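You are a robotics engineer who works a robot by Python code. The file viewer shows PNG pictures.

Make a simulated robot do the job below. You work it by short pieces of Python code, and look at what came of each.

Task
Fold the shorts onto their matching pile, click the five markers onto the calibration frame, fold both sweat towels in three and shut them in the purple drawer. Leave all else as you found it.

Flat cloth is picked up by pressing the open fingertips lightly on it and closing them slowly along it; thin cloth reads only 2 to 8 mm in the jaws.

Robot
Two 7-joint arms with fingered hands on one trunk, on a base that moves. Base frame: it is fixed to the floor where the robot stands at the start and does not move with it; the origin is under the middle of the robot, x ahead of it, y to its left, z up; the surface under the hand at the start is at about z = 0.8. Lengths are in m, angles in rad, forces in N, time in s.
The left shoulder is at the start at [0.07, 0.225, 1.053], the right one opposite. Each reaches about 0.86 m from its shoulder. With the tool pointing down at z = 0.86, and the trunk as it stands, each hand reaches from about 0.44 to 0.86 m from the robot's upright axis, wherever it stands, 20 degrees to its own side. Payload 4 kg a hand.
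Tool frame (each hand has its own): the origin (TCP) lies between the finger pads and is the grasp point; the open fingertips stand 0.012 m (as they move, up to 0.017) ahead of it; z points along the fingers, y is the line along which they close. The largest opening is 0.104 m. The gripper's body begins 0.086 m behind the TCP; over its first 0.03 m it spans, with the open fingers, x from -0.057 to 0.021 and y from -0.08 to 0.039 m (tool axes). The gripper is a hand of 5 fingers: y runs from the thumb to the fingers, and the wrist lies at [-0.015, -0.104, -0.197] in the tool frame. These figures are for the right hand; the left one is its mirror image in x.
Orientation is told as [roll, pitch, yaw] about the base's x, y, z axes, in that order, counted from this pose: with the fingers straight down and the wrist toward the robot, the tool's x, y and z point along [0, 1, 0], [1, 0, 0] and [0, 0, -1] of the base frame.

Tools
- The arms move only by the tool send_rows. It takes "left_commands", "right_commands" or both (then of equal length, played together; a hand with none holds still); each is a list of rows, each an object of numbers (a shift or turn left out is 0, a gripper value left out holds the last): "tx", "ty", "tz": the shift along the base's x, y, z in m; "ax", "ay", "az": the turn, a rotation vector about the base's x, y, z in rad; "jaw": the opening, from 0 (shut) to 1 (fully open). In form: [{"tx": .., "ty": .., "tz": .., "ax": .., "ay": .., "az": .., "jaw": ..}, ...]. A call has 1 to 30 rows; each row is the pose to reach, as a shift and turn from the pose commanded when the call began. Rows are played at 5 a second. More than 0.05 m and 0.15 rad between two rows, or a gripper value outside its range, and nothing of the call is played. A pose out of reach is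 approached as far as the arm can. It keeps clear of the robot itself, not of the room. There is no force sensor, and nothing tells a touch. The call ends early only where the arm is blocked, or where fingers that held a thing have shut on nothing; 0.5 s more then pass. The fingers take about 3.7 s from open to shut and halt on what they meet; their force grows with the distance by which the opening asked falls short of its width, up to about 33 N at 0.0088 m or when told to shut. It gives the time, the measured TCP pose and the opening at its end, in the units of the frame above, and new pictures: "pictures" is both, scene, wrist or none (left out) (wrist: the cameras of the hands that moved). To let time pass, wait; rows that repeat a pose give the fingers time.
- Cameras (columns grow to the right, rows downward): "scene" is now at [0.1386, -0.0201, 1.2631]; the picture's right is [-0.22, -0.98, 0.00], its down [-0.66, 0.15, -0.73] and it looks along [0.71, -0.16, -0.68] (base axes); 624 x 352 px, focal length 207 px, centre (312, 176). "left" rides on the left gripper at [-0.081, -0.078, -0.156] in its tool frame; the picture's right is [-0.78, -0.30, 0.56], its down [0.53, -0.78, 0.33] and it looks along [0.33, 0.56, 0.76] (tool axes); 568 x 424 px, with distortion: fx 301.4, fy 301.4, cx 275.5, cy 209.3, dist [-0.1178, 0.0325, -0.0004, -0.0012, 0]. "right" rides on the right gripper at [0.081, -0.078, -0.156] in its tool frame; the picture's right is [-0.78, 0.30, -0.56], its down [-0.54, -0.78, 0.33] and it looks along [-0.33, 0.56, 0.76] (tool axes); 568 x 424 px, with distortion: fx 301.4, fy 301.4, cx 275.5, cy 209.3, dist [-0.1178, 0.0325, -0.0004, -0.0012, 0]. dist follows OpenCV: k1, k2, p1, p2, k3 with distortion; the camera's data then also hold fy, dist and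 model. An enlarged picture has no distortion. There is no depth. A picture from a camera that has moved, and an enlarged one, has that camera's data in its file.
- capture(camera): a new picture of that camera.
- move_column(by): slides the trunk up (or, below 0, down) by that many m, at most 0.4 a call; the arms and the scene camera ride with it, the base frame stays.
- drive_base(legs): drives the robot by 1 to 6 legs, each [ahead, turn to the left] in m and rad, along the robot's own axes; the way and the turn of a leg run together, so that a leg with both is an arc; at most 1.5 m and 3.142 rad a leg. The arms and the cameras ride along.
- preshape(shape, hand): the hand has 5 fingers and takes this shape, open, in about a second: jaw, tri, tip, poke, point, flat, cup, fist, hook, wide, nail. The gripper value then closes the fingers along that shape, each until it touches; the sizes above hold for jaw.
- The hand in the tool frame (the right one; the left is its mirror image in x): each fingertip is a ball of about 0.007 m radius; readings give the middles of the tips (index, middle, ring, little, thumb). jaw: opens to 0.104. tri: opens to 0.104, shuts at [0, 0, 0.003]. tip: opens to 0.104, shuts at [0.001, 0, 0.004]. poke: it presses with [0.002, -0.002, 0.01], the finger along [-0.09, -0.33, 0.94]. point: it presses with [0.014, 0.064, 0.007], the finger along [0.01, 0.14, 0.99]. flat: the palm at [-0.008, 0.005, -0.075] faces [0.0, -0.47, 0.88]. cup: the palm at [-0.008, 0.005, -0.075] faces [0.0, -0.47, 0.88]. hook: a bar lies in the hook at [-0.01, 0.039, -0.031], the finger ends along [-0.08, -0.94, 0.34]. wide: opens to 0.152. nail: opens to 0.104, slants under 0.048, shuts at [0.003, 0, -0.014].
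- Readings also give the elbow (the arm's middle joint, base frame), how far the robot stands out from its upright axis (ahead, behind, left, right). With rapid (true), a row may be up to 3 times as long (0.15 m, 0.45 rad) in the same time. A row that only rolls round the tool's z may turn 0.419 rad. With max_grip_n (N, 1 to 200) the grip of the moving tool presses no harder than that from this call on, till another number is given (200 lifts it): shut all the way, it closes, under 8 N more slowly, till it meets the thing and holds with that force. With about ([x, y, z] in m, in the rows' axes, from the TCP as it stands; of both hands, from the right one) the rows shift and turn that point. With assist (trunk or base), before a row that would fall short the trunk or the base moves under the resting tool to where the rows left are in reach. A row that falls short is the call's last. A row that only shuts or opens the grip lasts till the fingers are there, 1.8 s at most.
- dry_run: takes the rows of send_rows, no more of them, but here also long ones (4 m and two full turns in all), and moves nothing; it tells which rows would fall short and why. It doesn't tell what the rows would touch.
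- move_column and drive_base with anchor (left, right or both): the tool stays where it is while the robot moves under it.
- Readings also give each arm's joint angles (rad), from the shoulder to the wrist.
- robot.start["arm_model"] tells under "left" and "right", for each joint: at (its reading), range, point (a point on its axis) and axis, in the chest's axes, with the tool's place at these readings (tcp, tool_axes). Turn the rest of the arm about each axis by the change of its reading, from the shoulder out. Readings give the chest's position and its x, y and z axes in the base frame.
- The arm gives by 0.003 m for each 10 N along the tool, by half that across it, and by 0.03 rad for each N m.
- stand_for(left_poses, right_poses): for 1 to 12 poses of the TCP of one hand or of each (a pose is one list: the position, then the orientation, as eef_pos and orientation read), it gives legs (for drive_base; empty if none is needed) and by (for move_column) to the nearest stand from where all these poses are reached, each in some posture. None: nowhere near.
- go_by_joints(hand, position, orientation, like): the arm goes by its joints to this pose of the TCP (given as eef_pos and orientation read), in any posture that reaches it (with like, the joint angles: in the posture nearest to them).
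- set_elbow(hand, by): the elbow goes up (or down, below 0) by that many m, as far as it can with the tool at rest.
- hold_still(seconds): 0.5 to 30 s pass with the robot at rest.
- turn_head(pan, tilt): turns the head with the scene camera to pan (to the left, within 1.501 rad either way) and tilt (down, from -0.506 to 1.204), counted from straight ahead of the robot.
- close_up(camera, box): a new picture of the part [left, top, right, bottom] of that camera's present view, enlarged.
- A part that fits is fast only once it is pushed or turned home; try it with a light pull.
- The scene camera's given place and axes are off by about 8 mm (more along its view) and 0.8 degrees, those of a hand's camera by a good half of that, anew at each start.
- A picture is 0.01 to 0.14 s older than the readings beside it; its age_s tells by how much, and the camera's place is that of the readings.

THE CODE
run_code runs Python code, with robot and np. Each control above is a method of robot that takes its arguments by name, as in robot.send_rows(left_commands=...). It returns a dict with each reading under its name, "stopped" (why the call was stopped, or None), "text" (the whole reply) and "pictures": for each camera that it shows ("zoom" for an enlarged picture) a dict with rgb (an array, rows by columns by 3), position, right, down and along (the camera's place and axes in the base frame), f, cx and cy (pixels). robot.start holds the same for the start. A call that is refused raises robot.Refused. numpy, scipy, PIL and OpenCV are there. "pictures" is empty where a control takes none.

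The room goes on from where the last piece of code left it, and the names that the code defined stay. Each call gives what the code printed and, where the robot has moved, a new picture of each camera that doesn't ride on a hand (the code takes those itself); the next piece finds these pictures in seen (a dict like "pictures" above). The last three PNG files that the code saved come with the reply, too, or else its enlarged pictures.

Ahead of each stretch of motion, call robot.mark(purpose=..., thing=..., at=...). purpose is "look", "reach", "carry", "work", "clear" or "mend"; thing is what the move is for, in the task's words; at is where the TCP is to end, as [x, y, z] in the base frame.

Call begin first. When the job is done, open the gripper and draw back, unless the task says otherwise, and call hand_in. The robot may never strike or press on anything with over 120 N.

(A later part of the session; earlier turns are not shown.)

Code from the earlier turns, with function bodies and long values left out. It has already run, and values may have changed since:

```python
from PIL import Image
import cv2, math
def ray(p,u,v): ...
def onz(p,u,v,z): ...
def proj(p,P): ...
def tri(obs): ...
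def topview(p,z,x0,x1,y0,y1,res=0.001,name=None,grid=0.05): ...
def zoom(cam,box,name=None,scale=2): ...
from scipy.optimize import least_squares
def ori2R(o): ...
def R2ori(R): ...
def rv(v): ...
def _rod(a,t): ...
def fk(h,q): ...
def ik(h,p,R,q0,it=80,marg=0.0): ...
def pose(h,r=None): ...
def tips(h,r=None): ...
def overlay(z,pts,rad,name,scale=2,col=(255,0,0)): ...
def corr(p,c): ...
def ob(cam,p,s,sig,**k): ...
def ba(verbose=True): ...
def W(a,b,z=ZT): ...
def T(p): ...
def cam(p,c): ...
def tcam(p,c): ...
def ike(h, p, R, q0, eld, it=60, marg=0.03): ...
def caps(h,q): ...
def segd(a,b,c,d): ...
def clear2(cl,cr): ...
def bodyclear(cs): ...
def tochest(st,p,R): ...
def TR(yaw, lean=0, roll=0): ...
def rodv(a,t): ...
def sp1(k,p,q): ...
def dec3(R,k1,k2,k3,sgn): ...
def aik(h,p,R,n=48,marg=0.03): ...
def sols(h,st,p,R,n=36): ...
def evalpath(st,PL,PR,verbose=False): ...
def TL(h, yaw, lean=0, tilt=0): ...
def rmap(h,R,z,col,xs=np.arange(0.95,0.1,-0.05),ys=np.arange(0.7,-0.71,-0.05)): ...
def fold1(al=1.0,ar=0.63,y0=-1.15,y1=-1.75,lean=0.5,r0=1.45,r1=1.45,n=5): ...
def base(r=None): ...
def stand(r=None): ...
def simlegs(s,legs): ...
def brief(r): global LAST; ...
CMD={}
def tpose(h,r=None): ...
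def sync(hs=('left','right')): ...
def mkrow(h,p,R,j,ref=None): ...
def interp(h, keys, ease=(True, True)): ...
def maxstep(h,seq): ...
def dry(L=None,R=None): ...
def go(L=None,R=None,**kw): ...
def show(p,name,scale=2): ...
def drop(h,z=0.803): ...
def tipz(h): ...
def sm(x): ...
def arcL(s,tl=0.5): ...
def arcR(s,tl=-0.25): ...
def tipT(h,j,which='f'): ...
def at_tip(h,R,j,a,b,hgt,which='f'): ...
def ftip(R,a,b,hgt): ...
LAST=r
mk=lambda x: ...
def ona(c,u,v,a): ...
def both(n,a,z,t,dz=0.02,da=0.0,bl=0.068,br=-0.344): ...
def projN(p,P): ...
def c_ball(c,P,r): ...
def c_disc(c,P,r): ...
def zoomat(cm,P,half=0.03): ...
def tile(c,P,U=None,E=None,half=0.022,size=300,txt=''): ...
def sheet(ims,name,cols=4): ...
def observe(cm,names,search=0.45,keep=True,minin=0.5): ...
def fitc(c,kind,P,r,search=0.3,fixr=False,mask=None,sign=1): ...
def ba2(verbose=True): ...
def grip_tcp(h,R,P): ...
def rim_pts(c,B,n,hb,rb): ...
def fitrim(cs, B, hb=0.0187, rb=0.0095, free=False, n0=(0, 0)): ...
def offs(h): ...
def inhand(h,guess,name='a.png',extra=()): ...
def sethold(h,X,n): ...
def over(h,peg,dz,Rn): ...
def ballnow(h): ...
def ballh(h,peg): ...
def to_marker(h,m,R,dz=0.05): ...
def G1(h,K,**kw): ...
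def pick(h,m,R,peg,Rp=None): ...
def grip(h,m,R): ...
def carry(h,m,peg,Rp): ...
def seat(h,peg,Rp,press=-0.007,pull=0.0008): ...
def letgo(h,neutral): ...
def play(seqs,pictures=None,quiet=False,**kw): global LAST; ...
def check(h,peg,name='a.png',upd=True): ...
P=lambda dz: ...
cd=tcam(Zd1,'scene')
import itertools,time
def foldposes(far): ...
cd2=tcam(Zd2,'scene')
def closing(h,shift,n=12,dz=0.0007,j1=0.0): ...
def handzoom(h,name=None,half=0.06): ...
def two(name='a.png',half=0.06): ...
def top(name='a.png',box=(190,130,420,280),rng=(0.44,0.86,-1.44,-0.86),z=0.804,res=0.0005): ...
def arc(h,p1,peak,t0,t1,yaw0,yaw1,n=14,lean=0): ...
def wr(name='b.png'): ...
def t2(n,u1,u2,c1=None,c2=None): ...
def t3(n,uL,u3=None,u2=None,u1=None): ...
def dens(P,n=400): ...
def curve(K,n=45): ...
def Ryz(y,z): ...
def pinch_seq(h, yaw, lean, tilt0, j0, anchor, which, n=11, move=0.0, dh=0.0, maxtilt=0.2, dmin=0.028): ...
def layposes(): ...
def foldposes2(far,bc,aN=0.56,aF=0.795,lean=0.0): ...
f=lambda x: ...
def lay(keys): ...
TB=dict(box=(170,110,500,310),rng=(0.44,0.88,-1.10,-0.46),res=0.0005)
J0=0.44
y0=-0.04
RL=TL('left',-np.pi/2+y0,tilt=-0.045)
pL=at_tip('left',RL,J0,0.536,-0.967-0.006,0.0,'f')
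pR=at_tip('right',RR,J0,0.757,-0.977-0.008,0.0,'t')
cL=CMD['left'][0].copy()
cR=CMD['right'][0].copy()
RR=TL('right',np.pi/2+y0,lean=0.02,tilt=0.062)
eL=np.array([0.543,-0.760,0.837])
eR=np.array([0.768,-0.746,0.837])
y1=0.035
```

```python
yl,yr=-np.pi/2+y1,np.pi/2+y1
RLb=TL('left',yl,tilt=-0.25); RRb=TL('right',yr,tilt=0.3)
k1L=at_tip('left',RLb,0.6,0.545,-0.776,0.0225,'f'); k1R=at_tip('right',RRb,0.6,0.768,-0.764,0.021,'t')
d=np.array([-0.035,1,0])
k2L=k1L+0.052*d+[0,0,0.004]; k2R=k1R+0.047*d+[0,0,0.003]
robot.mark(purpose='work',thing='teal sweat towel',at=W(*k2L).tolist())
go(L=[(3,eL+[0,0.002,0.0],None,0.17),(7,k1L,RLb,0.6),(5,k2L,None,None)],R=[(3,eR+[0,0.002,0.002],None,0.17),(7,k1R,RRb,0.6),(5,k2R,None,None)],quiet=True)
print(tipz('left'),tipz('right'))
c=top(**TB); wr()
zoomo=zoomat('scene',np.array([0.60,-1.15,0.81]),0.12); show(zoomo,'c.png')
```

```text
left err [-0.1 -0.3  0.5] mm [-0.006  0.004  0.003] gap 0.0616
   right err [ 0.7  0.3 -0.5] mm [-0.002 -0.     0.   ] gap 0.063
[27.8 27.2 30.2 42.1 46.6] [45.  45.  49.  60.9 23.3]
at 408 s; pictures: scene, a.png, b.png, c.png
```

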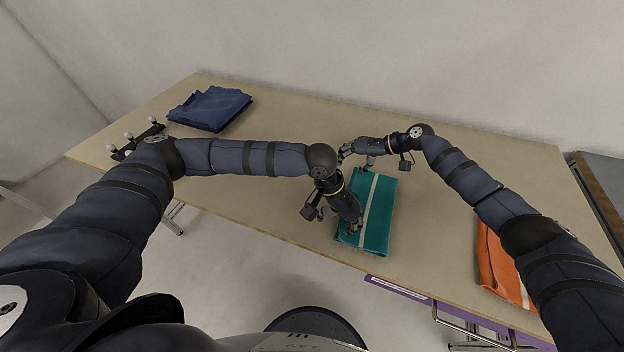

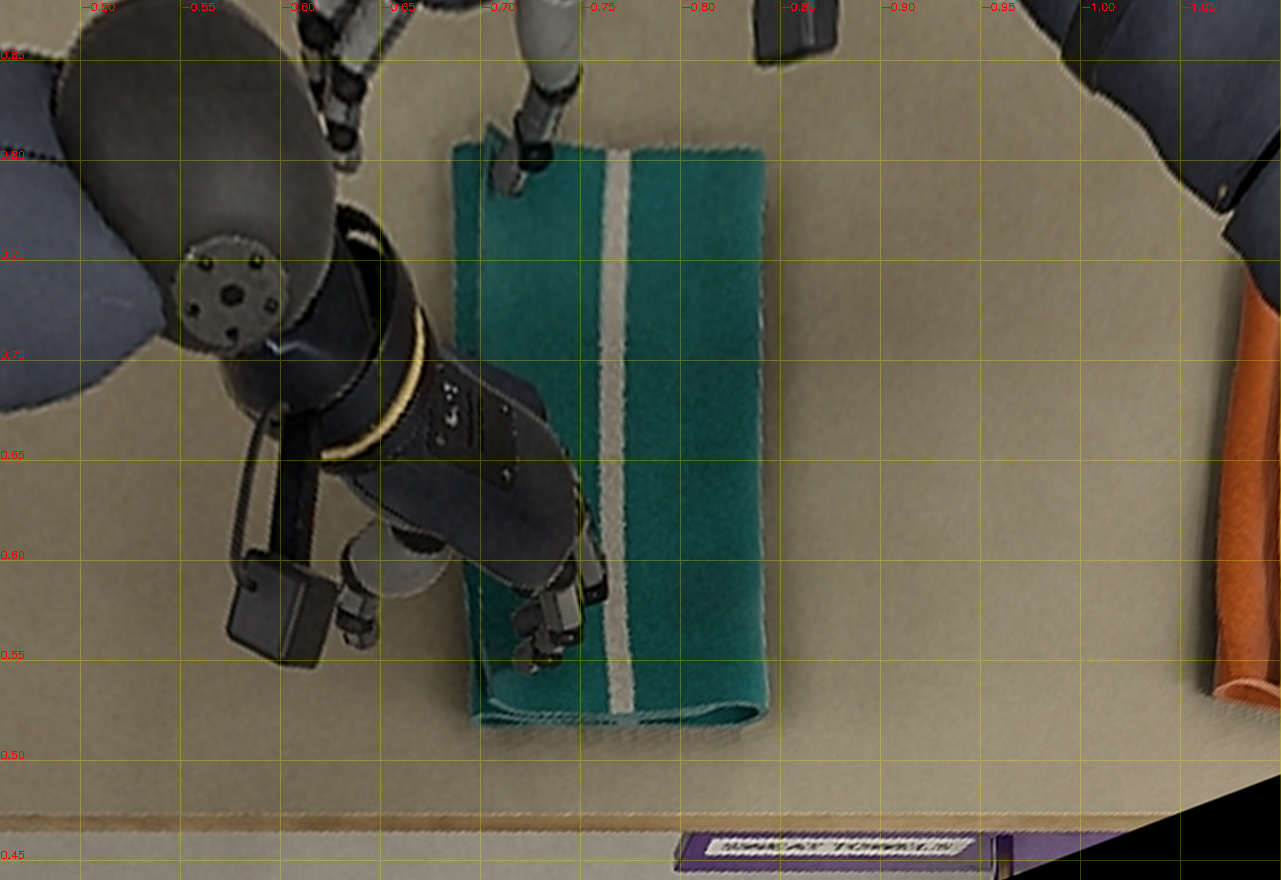

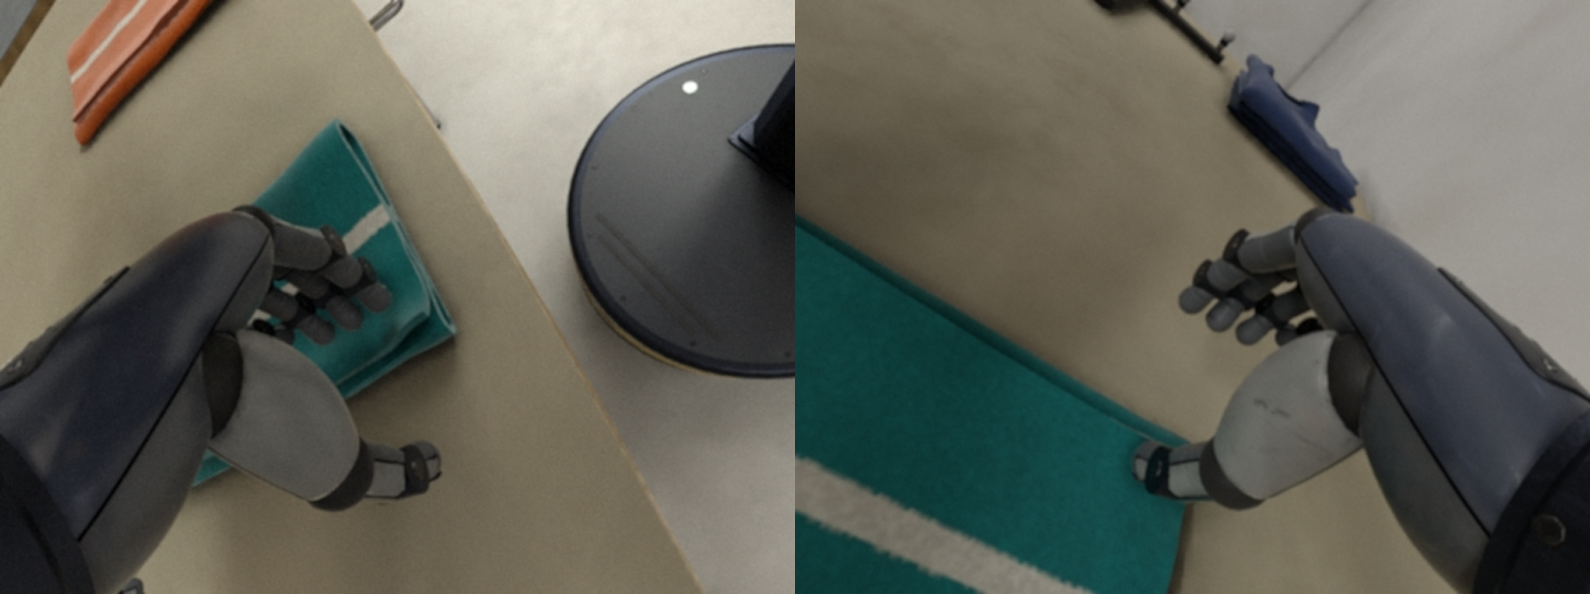

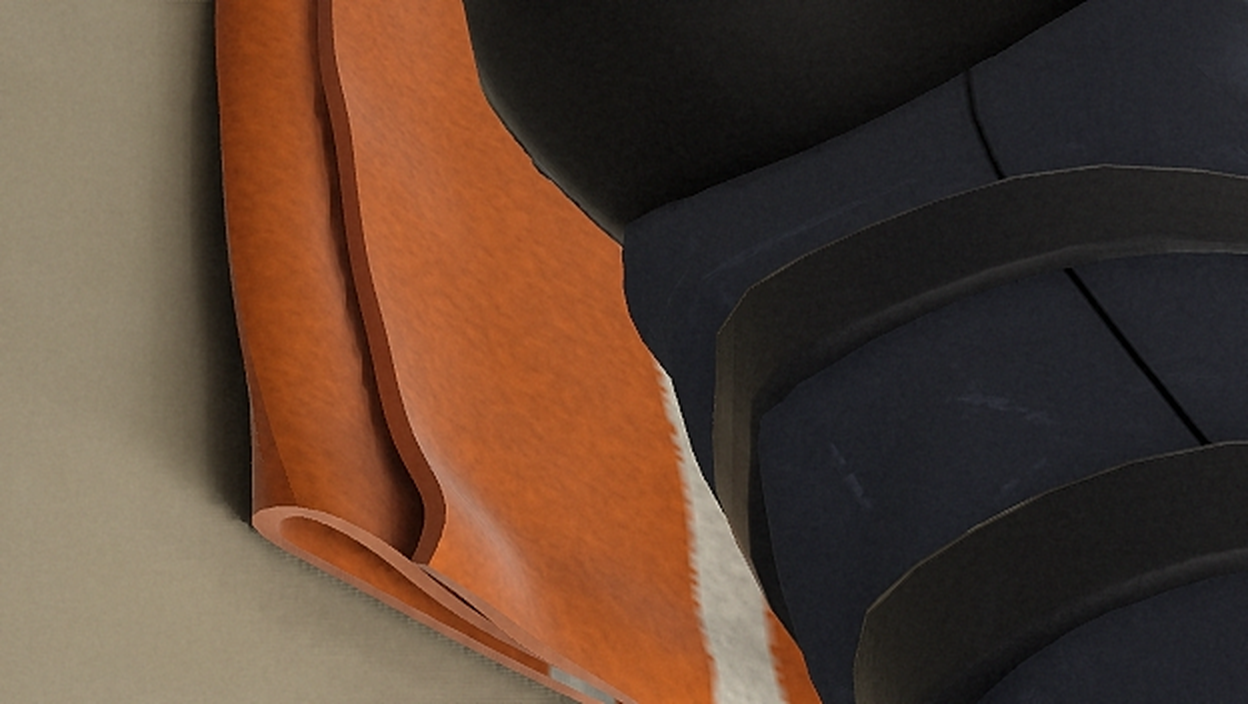

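```python
print(LAST['text'])
def okposes(h,st,PS,verbose=False):
    out=[]
    for p,R in PS:
        Q,E,d=aik(h,*tochest(st,np.array(p),R),36)
        if len(Q):
            ok=(Q[:,5]<0.05)&(E[:,2]+1.053+st[3]>0.86)&(E[:,1]*(1 if h=='left' else -1)>0.12); Q=Q[ok];E=E[ok]
        out.append((len(Q),round(float(d),2)))
    return out
PSR=[((0.44,-1.085,0.723),TL('right',0,tilt=0.75)),((0.29,-1.085,0.723),TL('right',0,tilt=0.75)),((0.13,-1.085,0.723),TL('right',0,tilt=0.75)),
((0.53,-1.135,0.825),TL('right',0,tilt=-0.1)),((0.46,-1.13,0.81),TL('right',0,tilt=0.7)),((0.53,-0.77,0.825),TL('right',0,tilt=-0.1)),((0.46,-0.77,0.81),TL('right',0,tilt=0.7)),
((0.55,-1.13,1.05),TL('right',0.3,tilt=0.7)),((0.37,-0.90,0.97),TL('right',1.57,tilt=0.4)),((0.37,-1.16,0.69),TL('right',1.57,tilt=0.4)),((0.25,-0.90,0.97),TL('right',1.57,tilt=0.4)),((0.25,-1.16,0.69),TL('right',1.57,tilt=0.4))]
for a,b,hd,col in itertools.product((-0.06,-0.13),(-0.78,-0.86),(0.15,-0.1,-0.35),(0.0,0.116)):
    o=okposes('right',(a,b,hd,col),PSR); print(a,b,hd,col,[x[0] for x in o],min(x[1] for x in o),max(x[1] for x in o))
```

```text
time_s: 408.1
left_eef_pos: [0.3741, -0.7897, 0.8475]
left_orientation: [-0.004, 0.244, -1.756]
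left_finger_gap: 0.0616
left_shape: jaw
left_fingertips: [[-0.0062, 0.0374, 0.0038], [0.0113, 0.0385, 0.0041], [0.028, 0.0387, 0.0009], [0.0431, 0.0411, -0.0121], [0.0, -0.0386, 0.0033]]
left_joint angles: [1.216, 0.49, -1.511, 1.958, 1.346, -1.199, -0.264]
left_elbow: [0.361, -0.432, 1.066]
right_eef_pos: [0.5971, -0.8325, 0.8448]
right_orientation: [0.0, -0.298, 1.384]
right_finger_gap: 0.063
right_shape: jaw
right_fingertips: [[0.006, 0.0376, 0.004], [-0.0109, 0.0379, 0.0041], [-0.0275, 0.0387, 0.0002], [-0.0424, 0.0399, -0.0119], [-0.0003, -0.039, 0.0032]]
right_joint angles: [1.009, 0.417, -1.061, 1.145, 1.803, -1.004, -1.087]
right_elbow: [0.308, -1.136, 1.013]
left joints allow a turn about the tool's z of: [2.967, -1.571]
right joints allow a turn about the tool's z of: [3.665, -0.873]
trunk travel left (down, up): [-0.664, 0.276]
robot x, y, heading: [-0.0125, -0.7786, -0.057]
stands out: [0.67, 0.27, 0.42, 0.42]
chest position: [-0.01, -0.7752, 1.1688]
chest axes: [[0.9986, -0.0535, -0.0002], [0.0535, 0.9986, -0.0003], [0.0002, 0.0003, 1.0]]
head pan, tilt: [0.201, 0.901]
-0.06 -0.78 0.15 0.0 [7, 4, 3, 25, 17, 12, 8, 27, 12, 6, 0, 12] 0.24 0.53
-0.06 -0.78 0.15 0.116 [16, 16, 9, 32, 16, 16, 10, 33, 15, 10, 0, 11] 0.24 0.59
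-0.06 -0.78 -0.1 0.0 [6, 7, 4, 15, 11, 14, 9, 25, 8, 8, 10, 7] 0.28 0.56
-0.06 -0.78 -0.1 0.116 [11, 17, 13, 20, 11, 14, 11, 22, 12, 15, 11, 10] 0.29 0.61
-0.06 -0.78 -0.35 0.0 [6, 6, 7, 17, 7, 5, 7, 20, 11, 9, 9, 5] 0.27 0.6
-0.06 -0.78 -0.35 0.116 [10, 15, 15, 17, 11, 0, 9, 15, 12, 0, 11, 10] 0.35 0.65
-0.06 -0.86 0.15 0.0 [6, 13, 7, 15, 11, 12, 9, 21, 12, 6, 0, 10] 0.23 0.5
-0.06 -0.86 0.15 0.116 [16, 16, 10, 22, 12, 15, 11, 25, 13, 11, 0, 13] 0.23 0.55
-0.06 -0.86 -0.1 0.0 [5, 7, 8, 11, 7, 10, 7, 18, 9, 6, 9, 8] 0.27 0.55
-0.06 -0.86 -0.1 0.116 [11, 17, 15, 17, 11, 9, 9, 19, 13, 15, 12, 10] 0.28 0.58
-0.06 -0.86 -0.35 0.0 [5, 4, 10, 14, 7, 0, 2, 18, 13, 7, 10, 5] 0.26 0.6
-0.06 -0.86 -0.35 0.116 [9, 17, 17, 16, 10, 0, 6, 16, 14, 23, 14, 11] 0.34 0.62
-0.13 -0.78 0.15 0.0 [8, 8, 2, 27, 15, 13, 8, 35, 13, 9, 11, 8] 0.28 0.58
-0.13 -0.78 0.15 0.116 [15, 17, 12, 30, 18, 16, 11, 32, 15, 20, 12, 9] 0.31 0.63
-0.13 -0.78 -0.1 0.0 [6, 7, 4, 23, 8, 14, 9, 26, 10, 11, 9, 6] 0.27 0.61
-0.13 -0.78 -0.1 0.116 [11, 16, 16, 25, 13, 13, 12, 23, 12, 0, 12, 10] 0.36 0.66
-0.13 -0.78 -0.35 0.0 [7, 5, 9, 18, 8, 0, 7, 17, 12, 0, 9, 9] 0.28 0.65
-0.13 -0.78 -0.35 0.116 [11, 11, 17, 21, 15, 0, 11, 18, 12, 0, 12, 17] 0.39 0.7
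-0.13 -0.86 0.15 0.0 [6, 8, 7, 19, 10, 15, 9, 25, 11, 7, 12, 10] 0.26 0.55
-0.13 -0.86 0.15 0.116 [11, 16, 16, 23, 11, 15, 12, 27, 12, 17, 13, 10] 0.3 0.59
-0.13 -0.86 -0.1 0.0 [6, 5, 12, 18, 7, 0, 7, 20, 11, 9, 9, 5] 0.26 0.61
-0.13 -0.86 -0.1 0.116 [10, 17, 16, 18, 11, 0, 12, 19, 13, 25, 12, 11] 0.35 0.63
-0.13 -0.86 -0.35 0.0 [6, 5, 7, 16, 7, 0, 0, 15, 12, 16, 12, 6] 0.26 0.66
-0.13 -0.86 -0.35 0.116 [11, 11, 18, 17, 12, 0, 0, 16, 12, 0, 14, 17] 0.38 0.68
at 408 s; pictures: none, as the robot has not moved
```

```python
robot.mark(purpose='clear',thing='teal sweat towel',at=W(0.62,-0.93,0.94).tolist())
go(L=[(2,k2L+[0,0.012,0.022],None,None),(6,[0.52,-0.50,0.94],TL('left',-1.0,tilt=0.1),None)],R=[(2,k2R+[0,0.01,0.022],None,None),(8,[0.66,-0.90,0.94],TL('right',0.8,tilt=0.45),0.45)],quiet=True)
robot.mark(purpose='reach',thing='purple drawer',at=W(0.44,-1.085,0.723).tolist())
s0=base(); legs=[[-0.19,0.08],[-0.055,-0.30]]; print(simlegs(s0,legs))
r=robot.drive_base(legs=legs); brief(r)
r=robot.turn_head(pan=-0.25,tilt=0.95); brief(r); sync()
Zd3=zoomat('scene',np.array([0.45,-1.08,0.73]),0.16); show(Zd3,'a.png'); cd3=tcam(Zd3,'scene')
Zd4=robot.capture(camera='right')['pictures']['right']; show(Zd4,'b.png')
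```

```text
left err [-0.1  0.2  0.2] mm [-0.003 -0.002  0.002] gap 0.0619
   right err [0.  0.1 0.7] mm [-0.    -0.006  0.003] gap 0.0464
[-0.0813 -0.8061 -0.055 ]
t 413.6 stop None base [-0.0848 -0.8027 -0.048 ] col 0.115
 left [ 0.3227 -0.6291  0.9406] ori [ 0.002 -0.101 -1.216] gap 0.0619 elbow [ 0.1  -0.27  1.14] q [ 1.12  1.36 -1.24  2.26  1.68 -0.83 -0.38]
 right [ 0.3734 -1.0504  0.9402] ori [-0.004 -0.452  0.587] gap 0.0468 elbow [-0.   -1.36  1.13] q [ 0.55  1.45 -0.86  2.28  0.8  -0.36  0.54]
t 414.9 stop None base [-0.0848 -0.8027 -0.048 ] col 0.115
 left [ 0.3235 -0.6287  0.9402] ori [ 0.002 -0.101 -1.216] gap 0.0619 elbow [ 0.1  -0.27  1.14] q [ 1.12  1.36 -1.24  2.26  1.68 -0.83 -0.38]
 right [ 0.3741 -1.05    0.94  ] ori [-0.004 -0.452  0.587] gap 0.0468 elbow [-0.   -1.36  1.13] q [ 0.55  1.45 -0.86  2.28  0.8  -0.36  0.54]
at 415 s; pictures: scene, a.png, b.png
```

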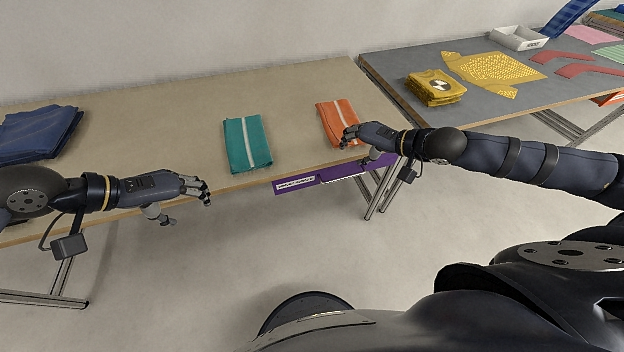

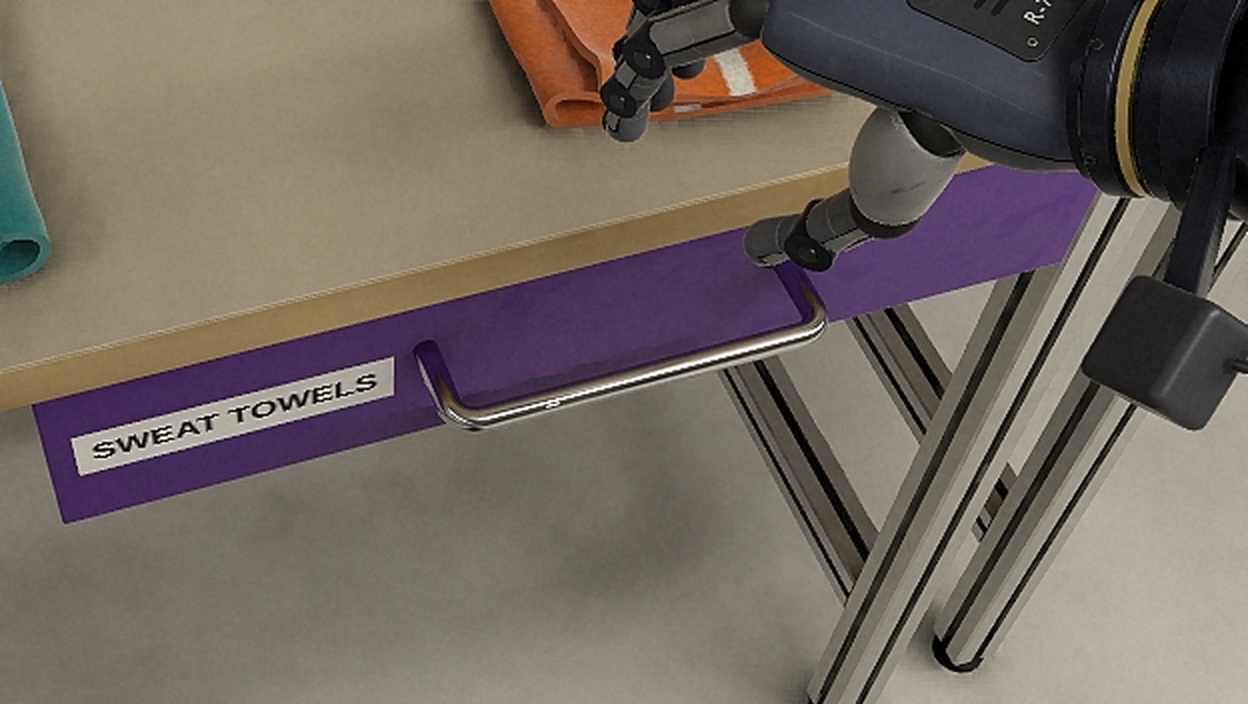

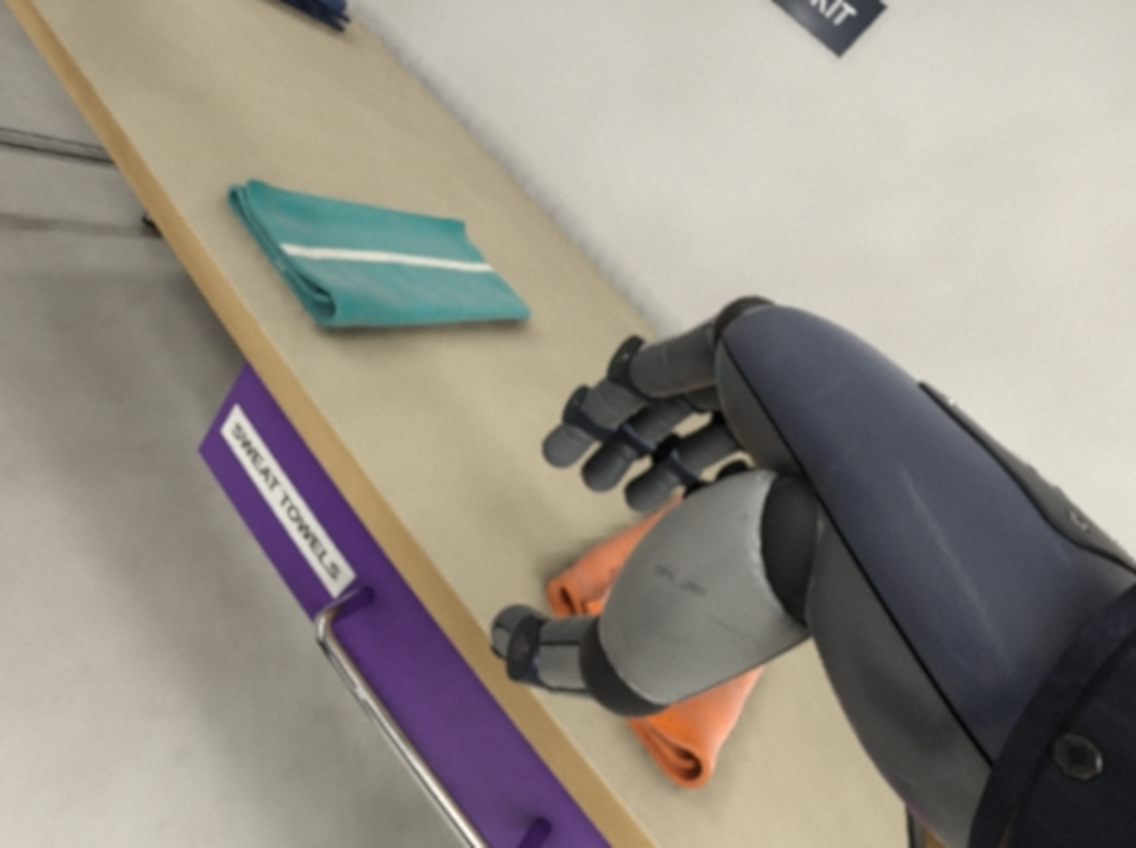

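```python
cr4=tcam(Zd4,'right')
obs=[(cd3,[(520,407),(640,377),(780,342)]),(cd2,[(500,455),(620,436),(740,417)]),(cd,[(643,322),(662,283),(680,246)]),(cr4,[(362,695),(410,758),(463,830)])]
def fbar(x):
    res=[]
    for c,U in obs:
        for u,v in U:
            o,d=ray(c,u/2,v/2); ax=np.array([x[2],1,0]); n=np.cross(d,ax); n/=np.linalg.norm(n); res.append((np.array([x[0],-1.085,x[1]])-o)@n*1000)
    return np.array(res)
s=least_squares(fbar,[0.44,0.723,0]); print(s.x,np.round(s.fun,1))
print(tri([(cd3,66/2,523/2),(cd2,103/2,444/2),(cr4,199/2,449/2),(cd,482/2,604/2)]))
print('posts',tri([(cd3,428/2,348/2),(cr4,366/2,598/2),(cd,562/2,354/2)]),tri([(cr4,541/2,828/2),(cd,639/2,213/2)]))
print('table edge',onz(cd3,500/2,272/2,0.80),ona(cd3,500/2,299/2,0.4745), 'front RB',ona(cd3,1063/2,262/2,0.486))
```

```text
[ 0.4418  0.723  -0.0024] [-0.7  0.2  1.2  2.1  1.6  1.1 -3.2 -3.2 -3.2  2.   1.   1.3]
(array([ 0.4866, -0.819 ,  0.6563]), [0.0003, 0.0011, 0.0005, 0.0011])
posts (array([ 0.4873, -0.9979,  0.7206]), [0.0004, 0.0022, 0.0019]) (array([ 0.4871, -1.1796,  0.7213]), [0.0012, 0.0012])
table edge [ 0.4608 -1.0178  0.8   ] [ 0.4745 -1.0253  0.7624] front RB [ 0.486  -1.353   0.6556]
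at 415 s; pictures: none, as the robot has not moved
```

```python
import PIL.ImageDraw as ID
def ovl(c,lines,name,s=2):
    im=Image.fromarray(cv2.resize(c['rgb'],None,fx=s,fy=s,interpolation=cv2.INTER_CUBIC)); d=ID.Draw(im)
    for P0,P1,col in lines:
        for u in projN(c,np.linspace(P0,P1,60))*s: d.ellipse([u[0]-1,u[1]-1,u[0]+1,u[1]+1],fill=col)
    im.save(name)
ovl(cd3,[([0.474,-0.8,0.8],[0.474,-1.3,0.8],'red'),([0.474,-0.8,0.775],[0.474,-1.3,0.775],'blue'),([0.441,-1.0,0.722],[0.441,-1.18,0.722],'lime')],'a.png')
Rh=TL('right',0.0,tilt=0.8); Jh=0.36
bar=np.array([0.441,-1.083,0.722]); gH=bar-Rh@np.array([-0.003,0,-0.004]); preH=gH-0.05*Rh[:,2]
print(gH,preH,gH+Rh@tipT('right',Jh,'f'))
r=dry(R=[(preH,Rh),(gH,Rh),(gH-[0.15,0,0],Rh),(gH-[0.30,0,0],Rh),(gH-[0.35,0,0],Rh)])
```

```text
[ 0.4439 -1.08    0.7192] [ 0.408 -1.08   0.754] [ 0.465  -1.083   0.7352]
every row is in reach
right fingertips at the last pose, as now bent (base frame): [[-0.122, -1.073, 0.738], [-0.125, -1.09, 0.739], [-0.131, -1.106, 0.741], [-0.141, -1.118, 0.752], [-0.165, -1.07, 0.695]]
at 415 s; pictures: scene, a.png
```

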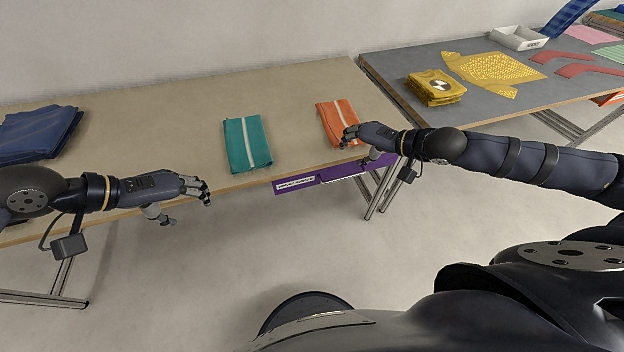

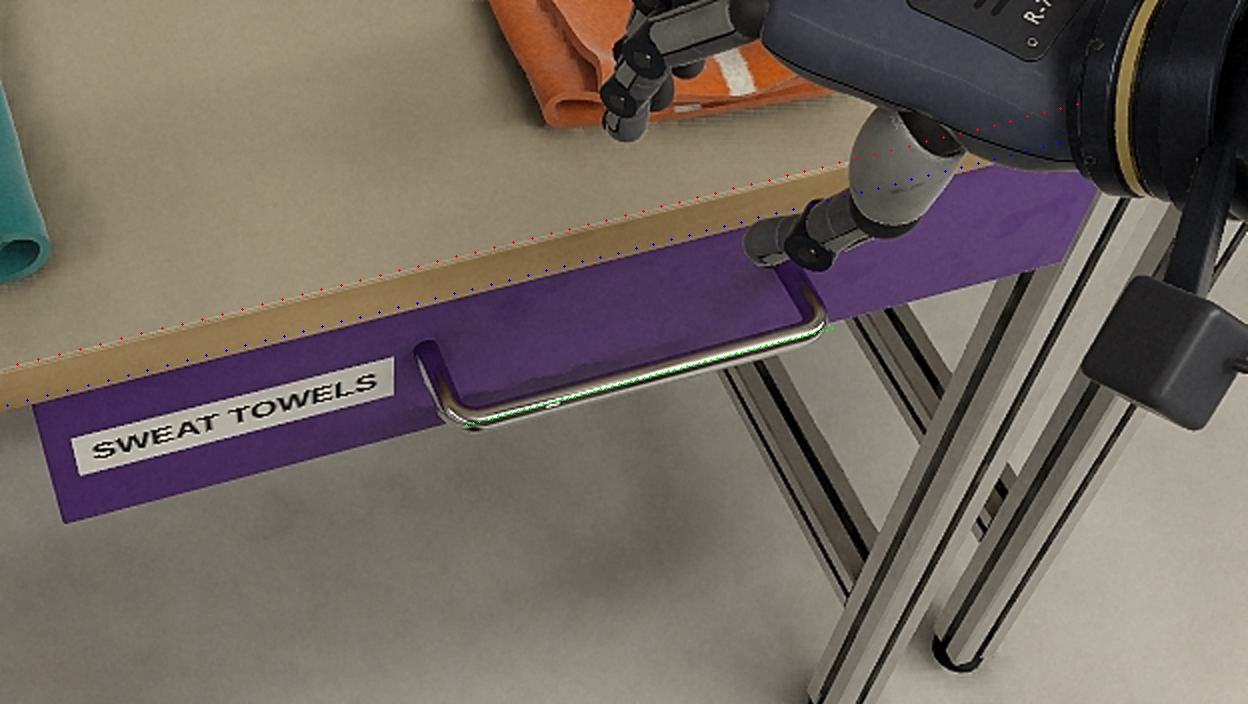

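```python
robot.mark(purpose='reach',thing='purple drawer',at=W(*gH).tolist())
go(R=[(8,preH+[-0.004,0,0.004],Rh,Jh),(5,gH,None,None)],quiet=True)
show(handzoom('right',None,0.07),'a.png')
z=zoomat('scene',bar,0.09); show(z,'b.png')
```

```text
right err [ 0.1 -0.5 -0. ] mm [-0.003  0.002 -0.001] gap 0.0378
at 418 s; pictures: scene, a.png, b.png
```

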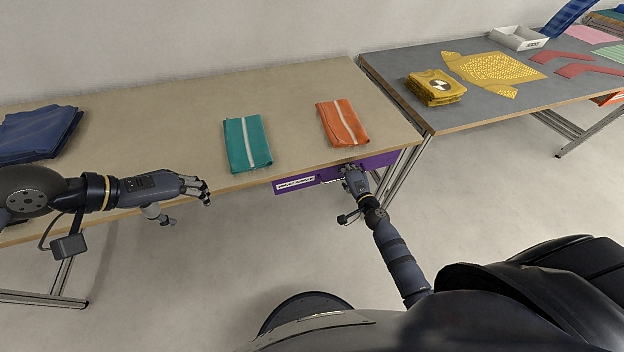

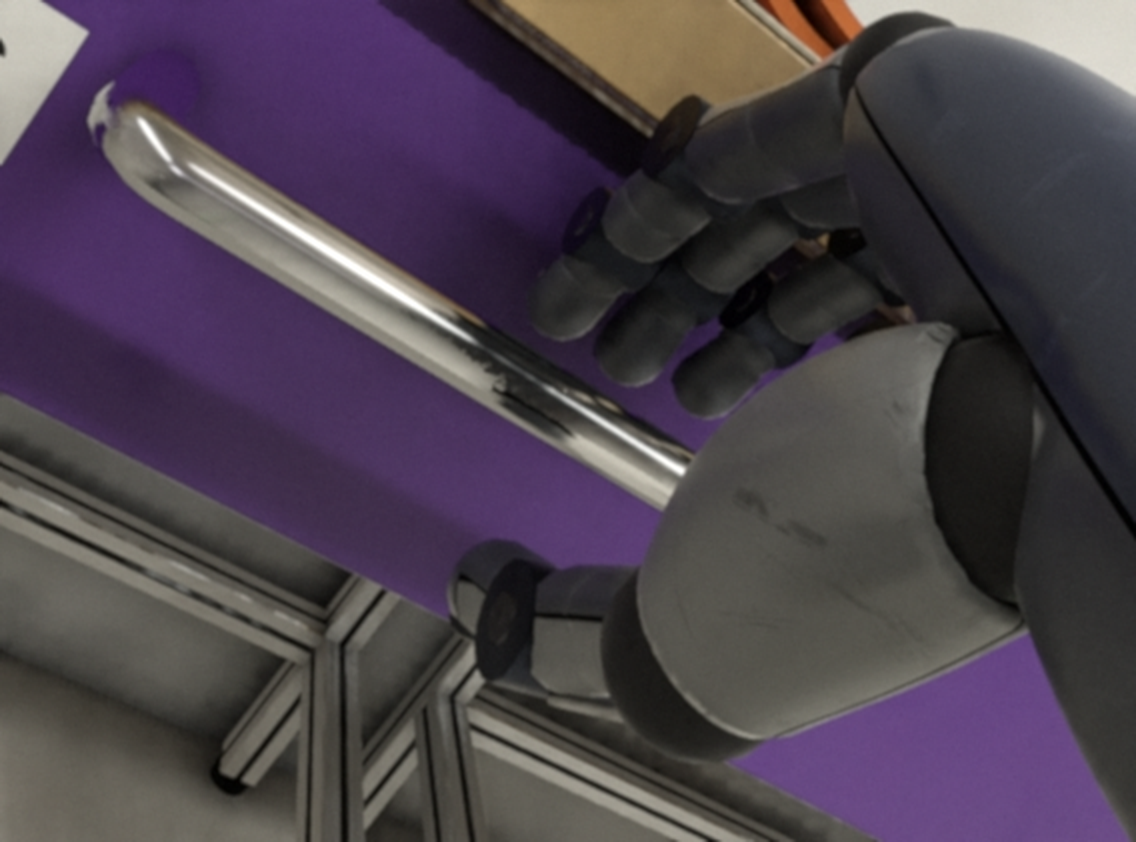

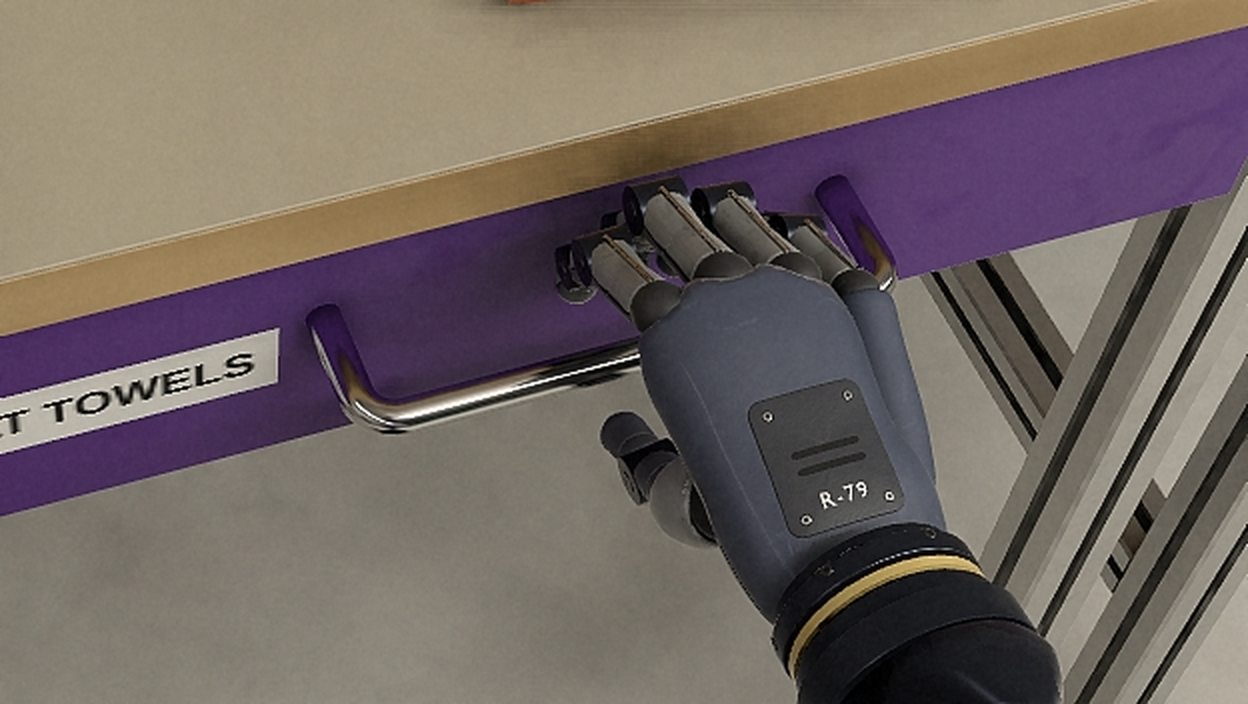

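```python
go(R=[(6,None,None,0.0),(2,None,None,None)],quiet=True,max_grip_n=25)
print(offs('right')*1000)
robot.mark(purpose='work',thing='purple drawer',at=W(*(gH-[0.28,0,0])).tolist())
go(R=[(4,gH-[0.03,0,0],None,None)],quiet=True)
show(handzoom('right',None,0.07),'a.png')
z=zoomat('scene',bar,0.16); show(z,'b.png')
```

```text
right err [ 0.7 -0.4 -2. ] mm [-0.003  0.002 -0.001] gap 0.0061
[ 0.7299 -0.4223 -2.0132]
   right err [ 3.1 -0.2 -2.5] mm [-0.002  0.002  0.004] gap 0.0058
at 423 s; pictures: scene, a.png, b.png
```

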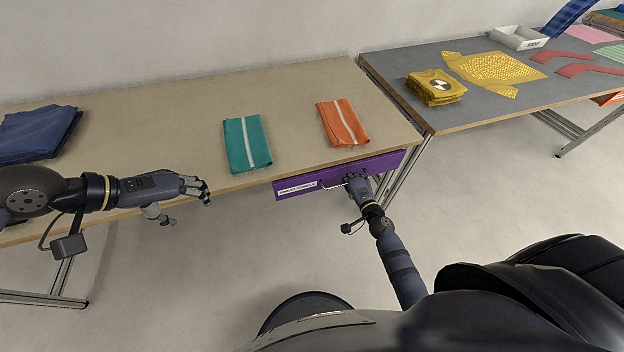

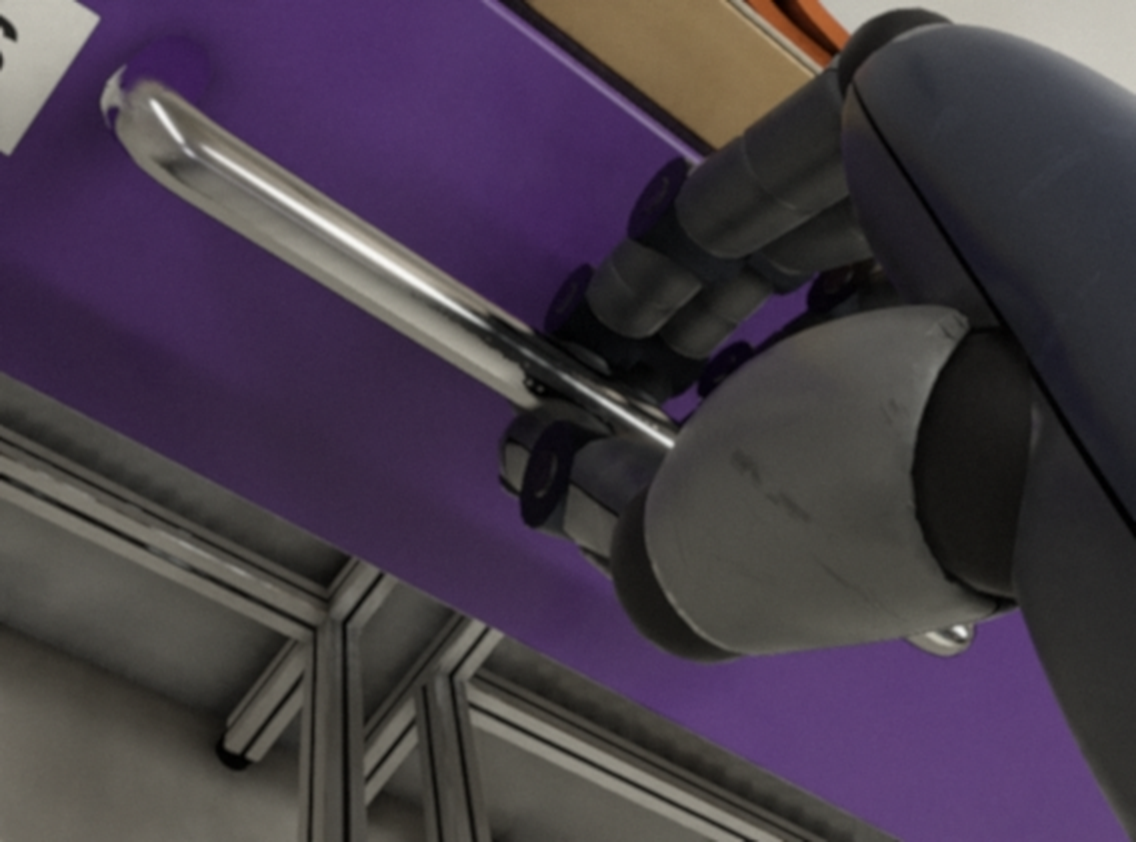

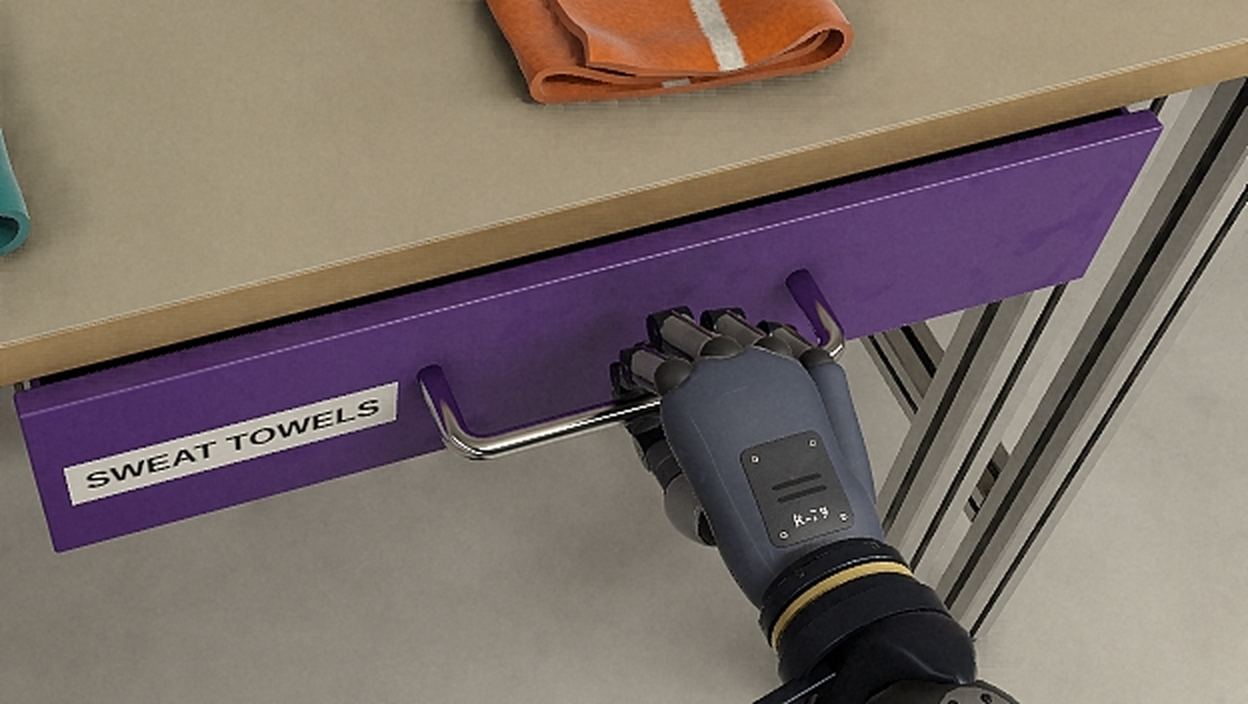

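```python
gH2=gH-[0,0,0.002]
go(R=[(10,gH2-[0.20,0,0],None,None)])
z=zoomat('scene',np.array([0.36,-1.08,0.70]),0.25); show(z,'a.png'); cd5=tcam(z,'scene')
show(robot.capture(camera='right')['pictures']['right'],'b.png')
```

```text
t 425.1 stop None base [-0.0848 -0.8027 -0.048 ] col 0.116
 left [ 0.3241 -0.6288  0.9398] ori [ 0.    -0.101 -1.216] gap 0.0619 elbow [ 0.1  -0.27  1.14] q [ 1.12  1.36 -1.24  2.26  1.68 -0.83 -0.38]
 right [ 0.2471 -1.0801  0.7165] ori [-0.005 -0.801  0.006] gap 0.0054 elbow [-0.24 -1.01  0.92] q [-0.75 -0.03  0.22  1.92 -0.71  0.38  0.76]
right joints allow a turn about the tool's z of: [0.175, -3.665]
   right err [ 3.2 -0.1 -0.7] mm [-0.003 -0.001  0.002] gap 0.0054
at 425 s; pictures: scene, a.png, b.png
```

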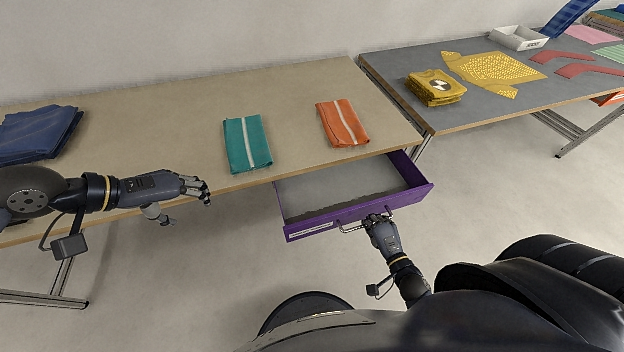

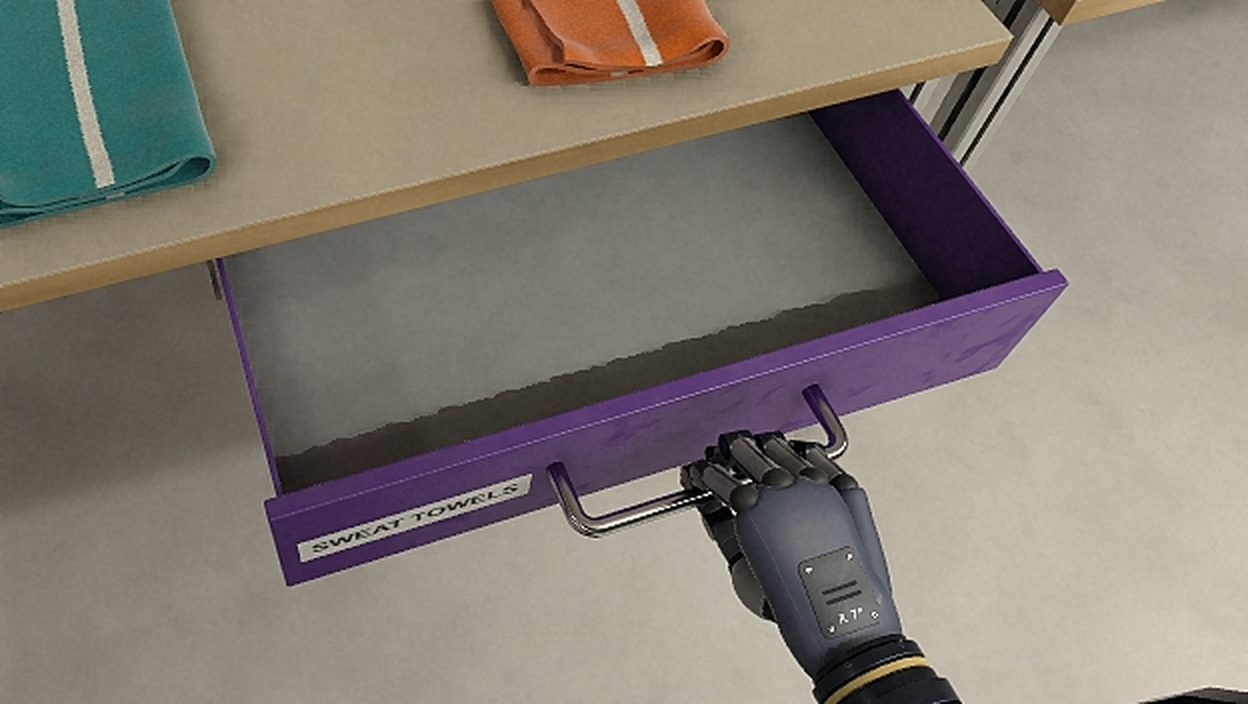

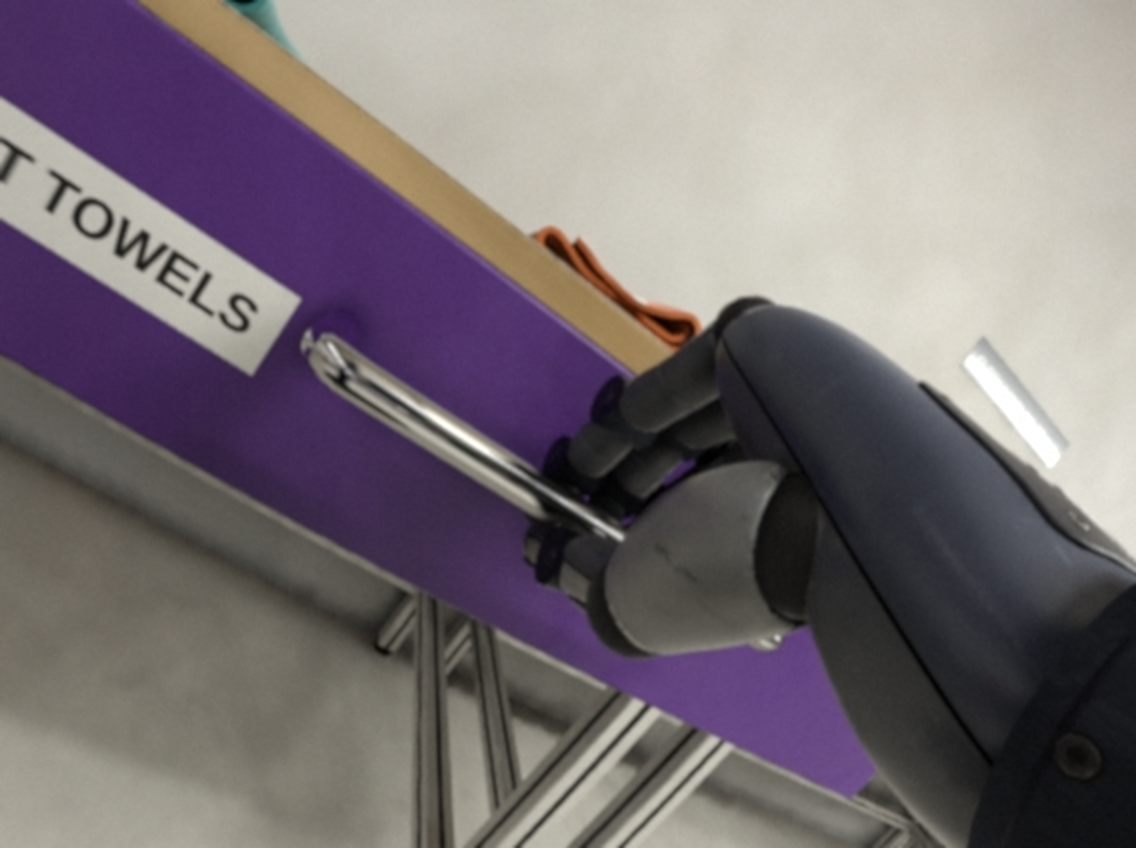

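```python
def backseen():
    z=zoomat('scene',np.array([0.36,-1.08,0.70]),0.25); show(z,'a.png'); return tcam(z,'scene')
tr=0.20
for t in (0.225,0.25):
    go(R=[(2,gH2-[t,0,0],None,None)],quiet=True); e=offs('right')[0]; tr=t-e
    if e>0.0065: break
print('travel',tr); cd5=backseen(); print(T(LAST['right_elbow']),LAST['right_joint angles'])
```

```text
right err [ 2.7 -0.  -0.7] mm [-0.005 -0.001  0.002] gap 0.005
   right err [ 2.6 -0.1 -0.8] mm [-0.005 -0.001  0.001] gap 0.0043
travel 0.24744113284159278
[-0.2686 -1.0171  0.946 ] [-0.89, -0.021, 0.215, 1.941, -0.499, 0.469, 0.579]
at 427 s; pictures: scene, a.png
```

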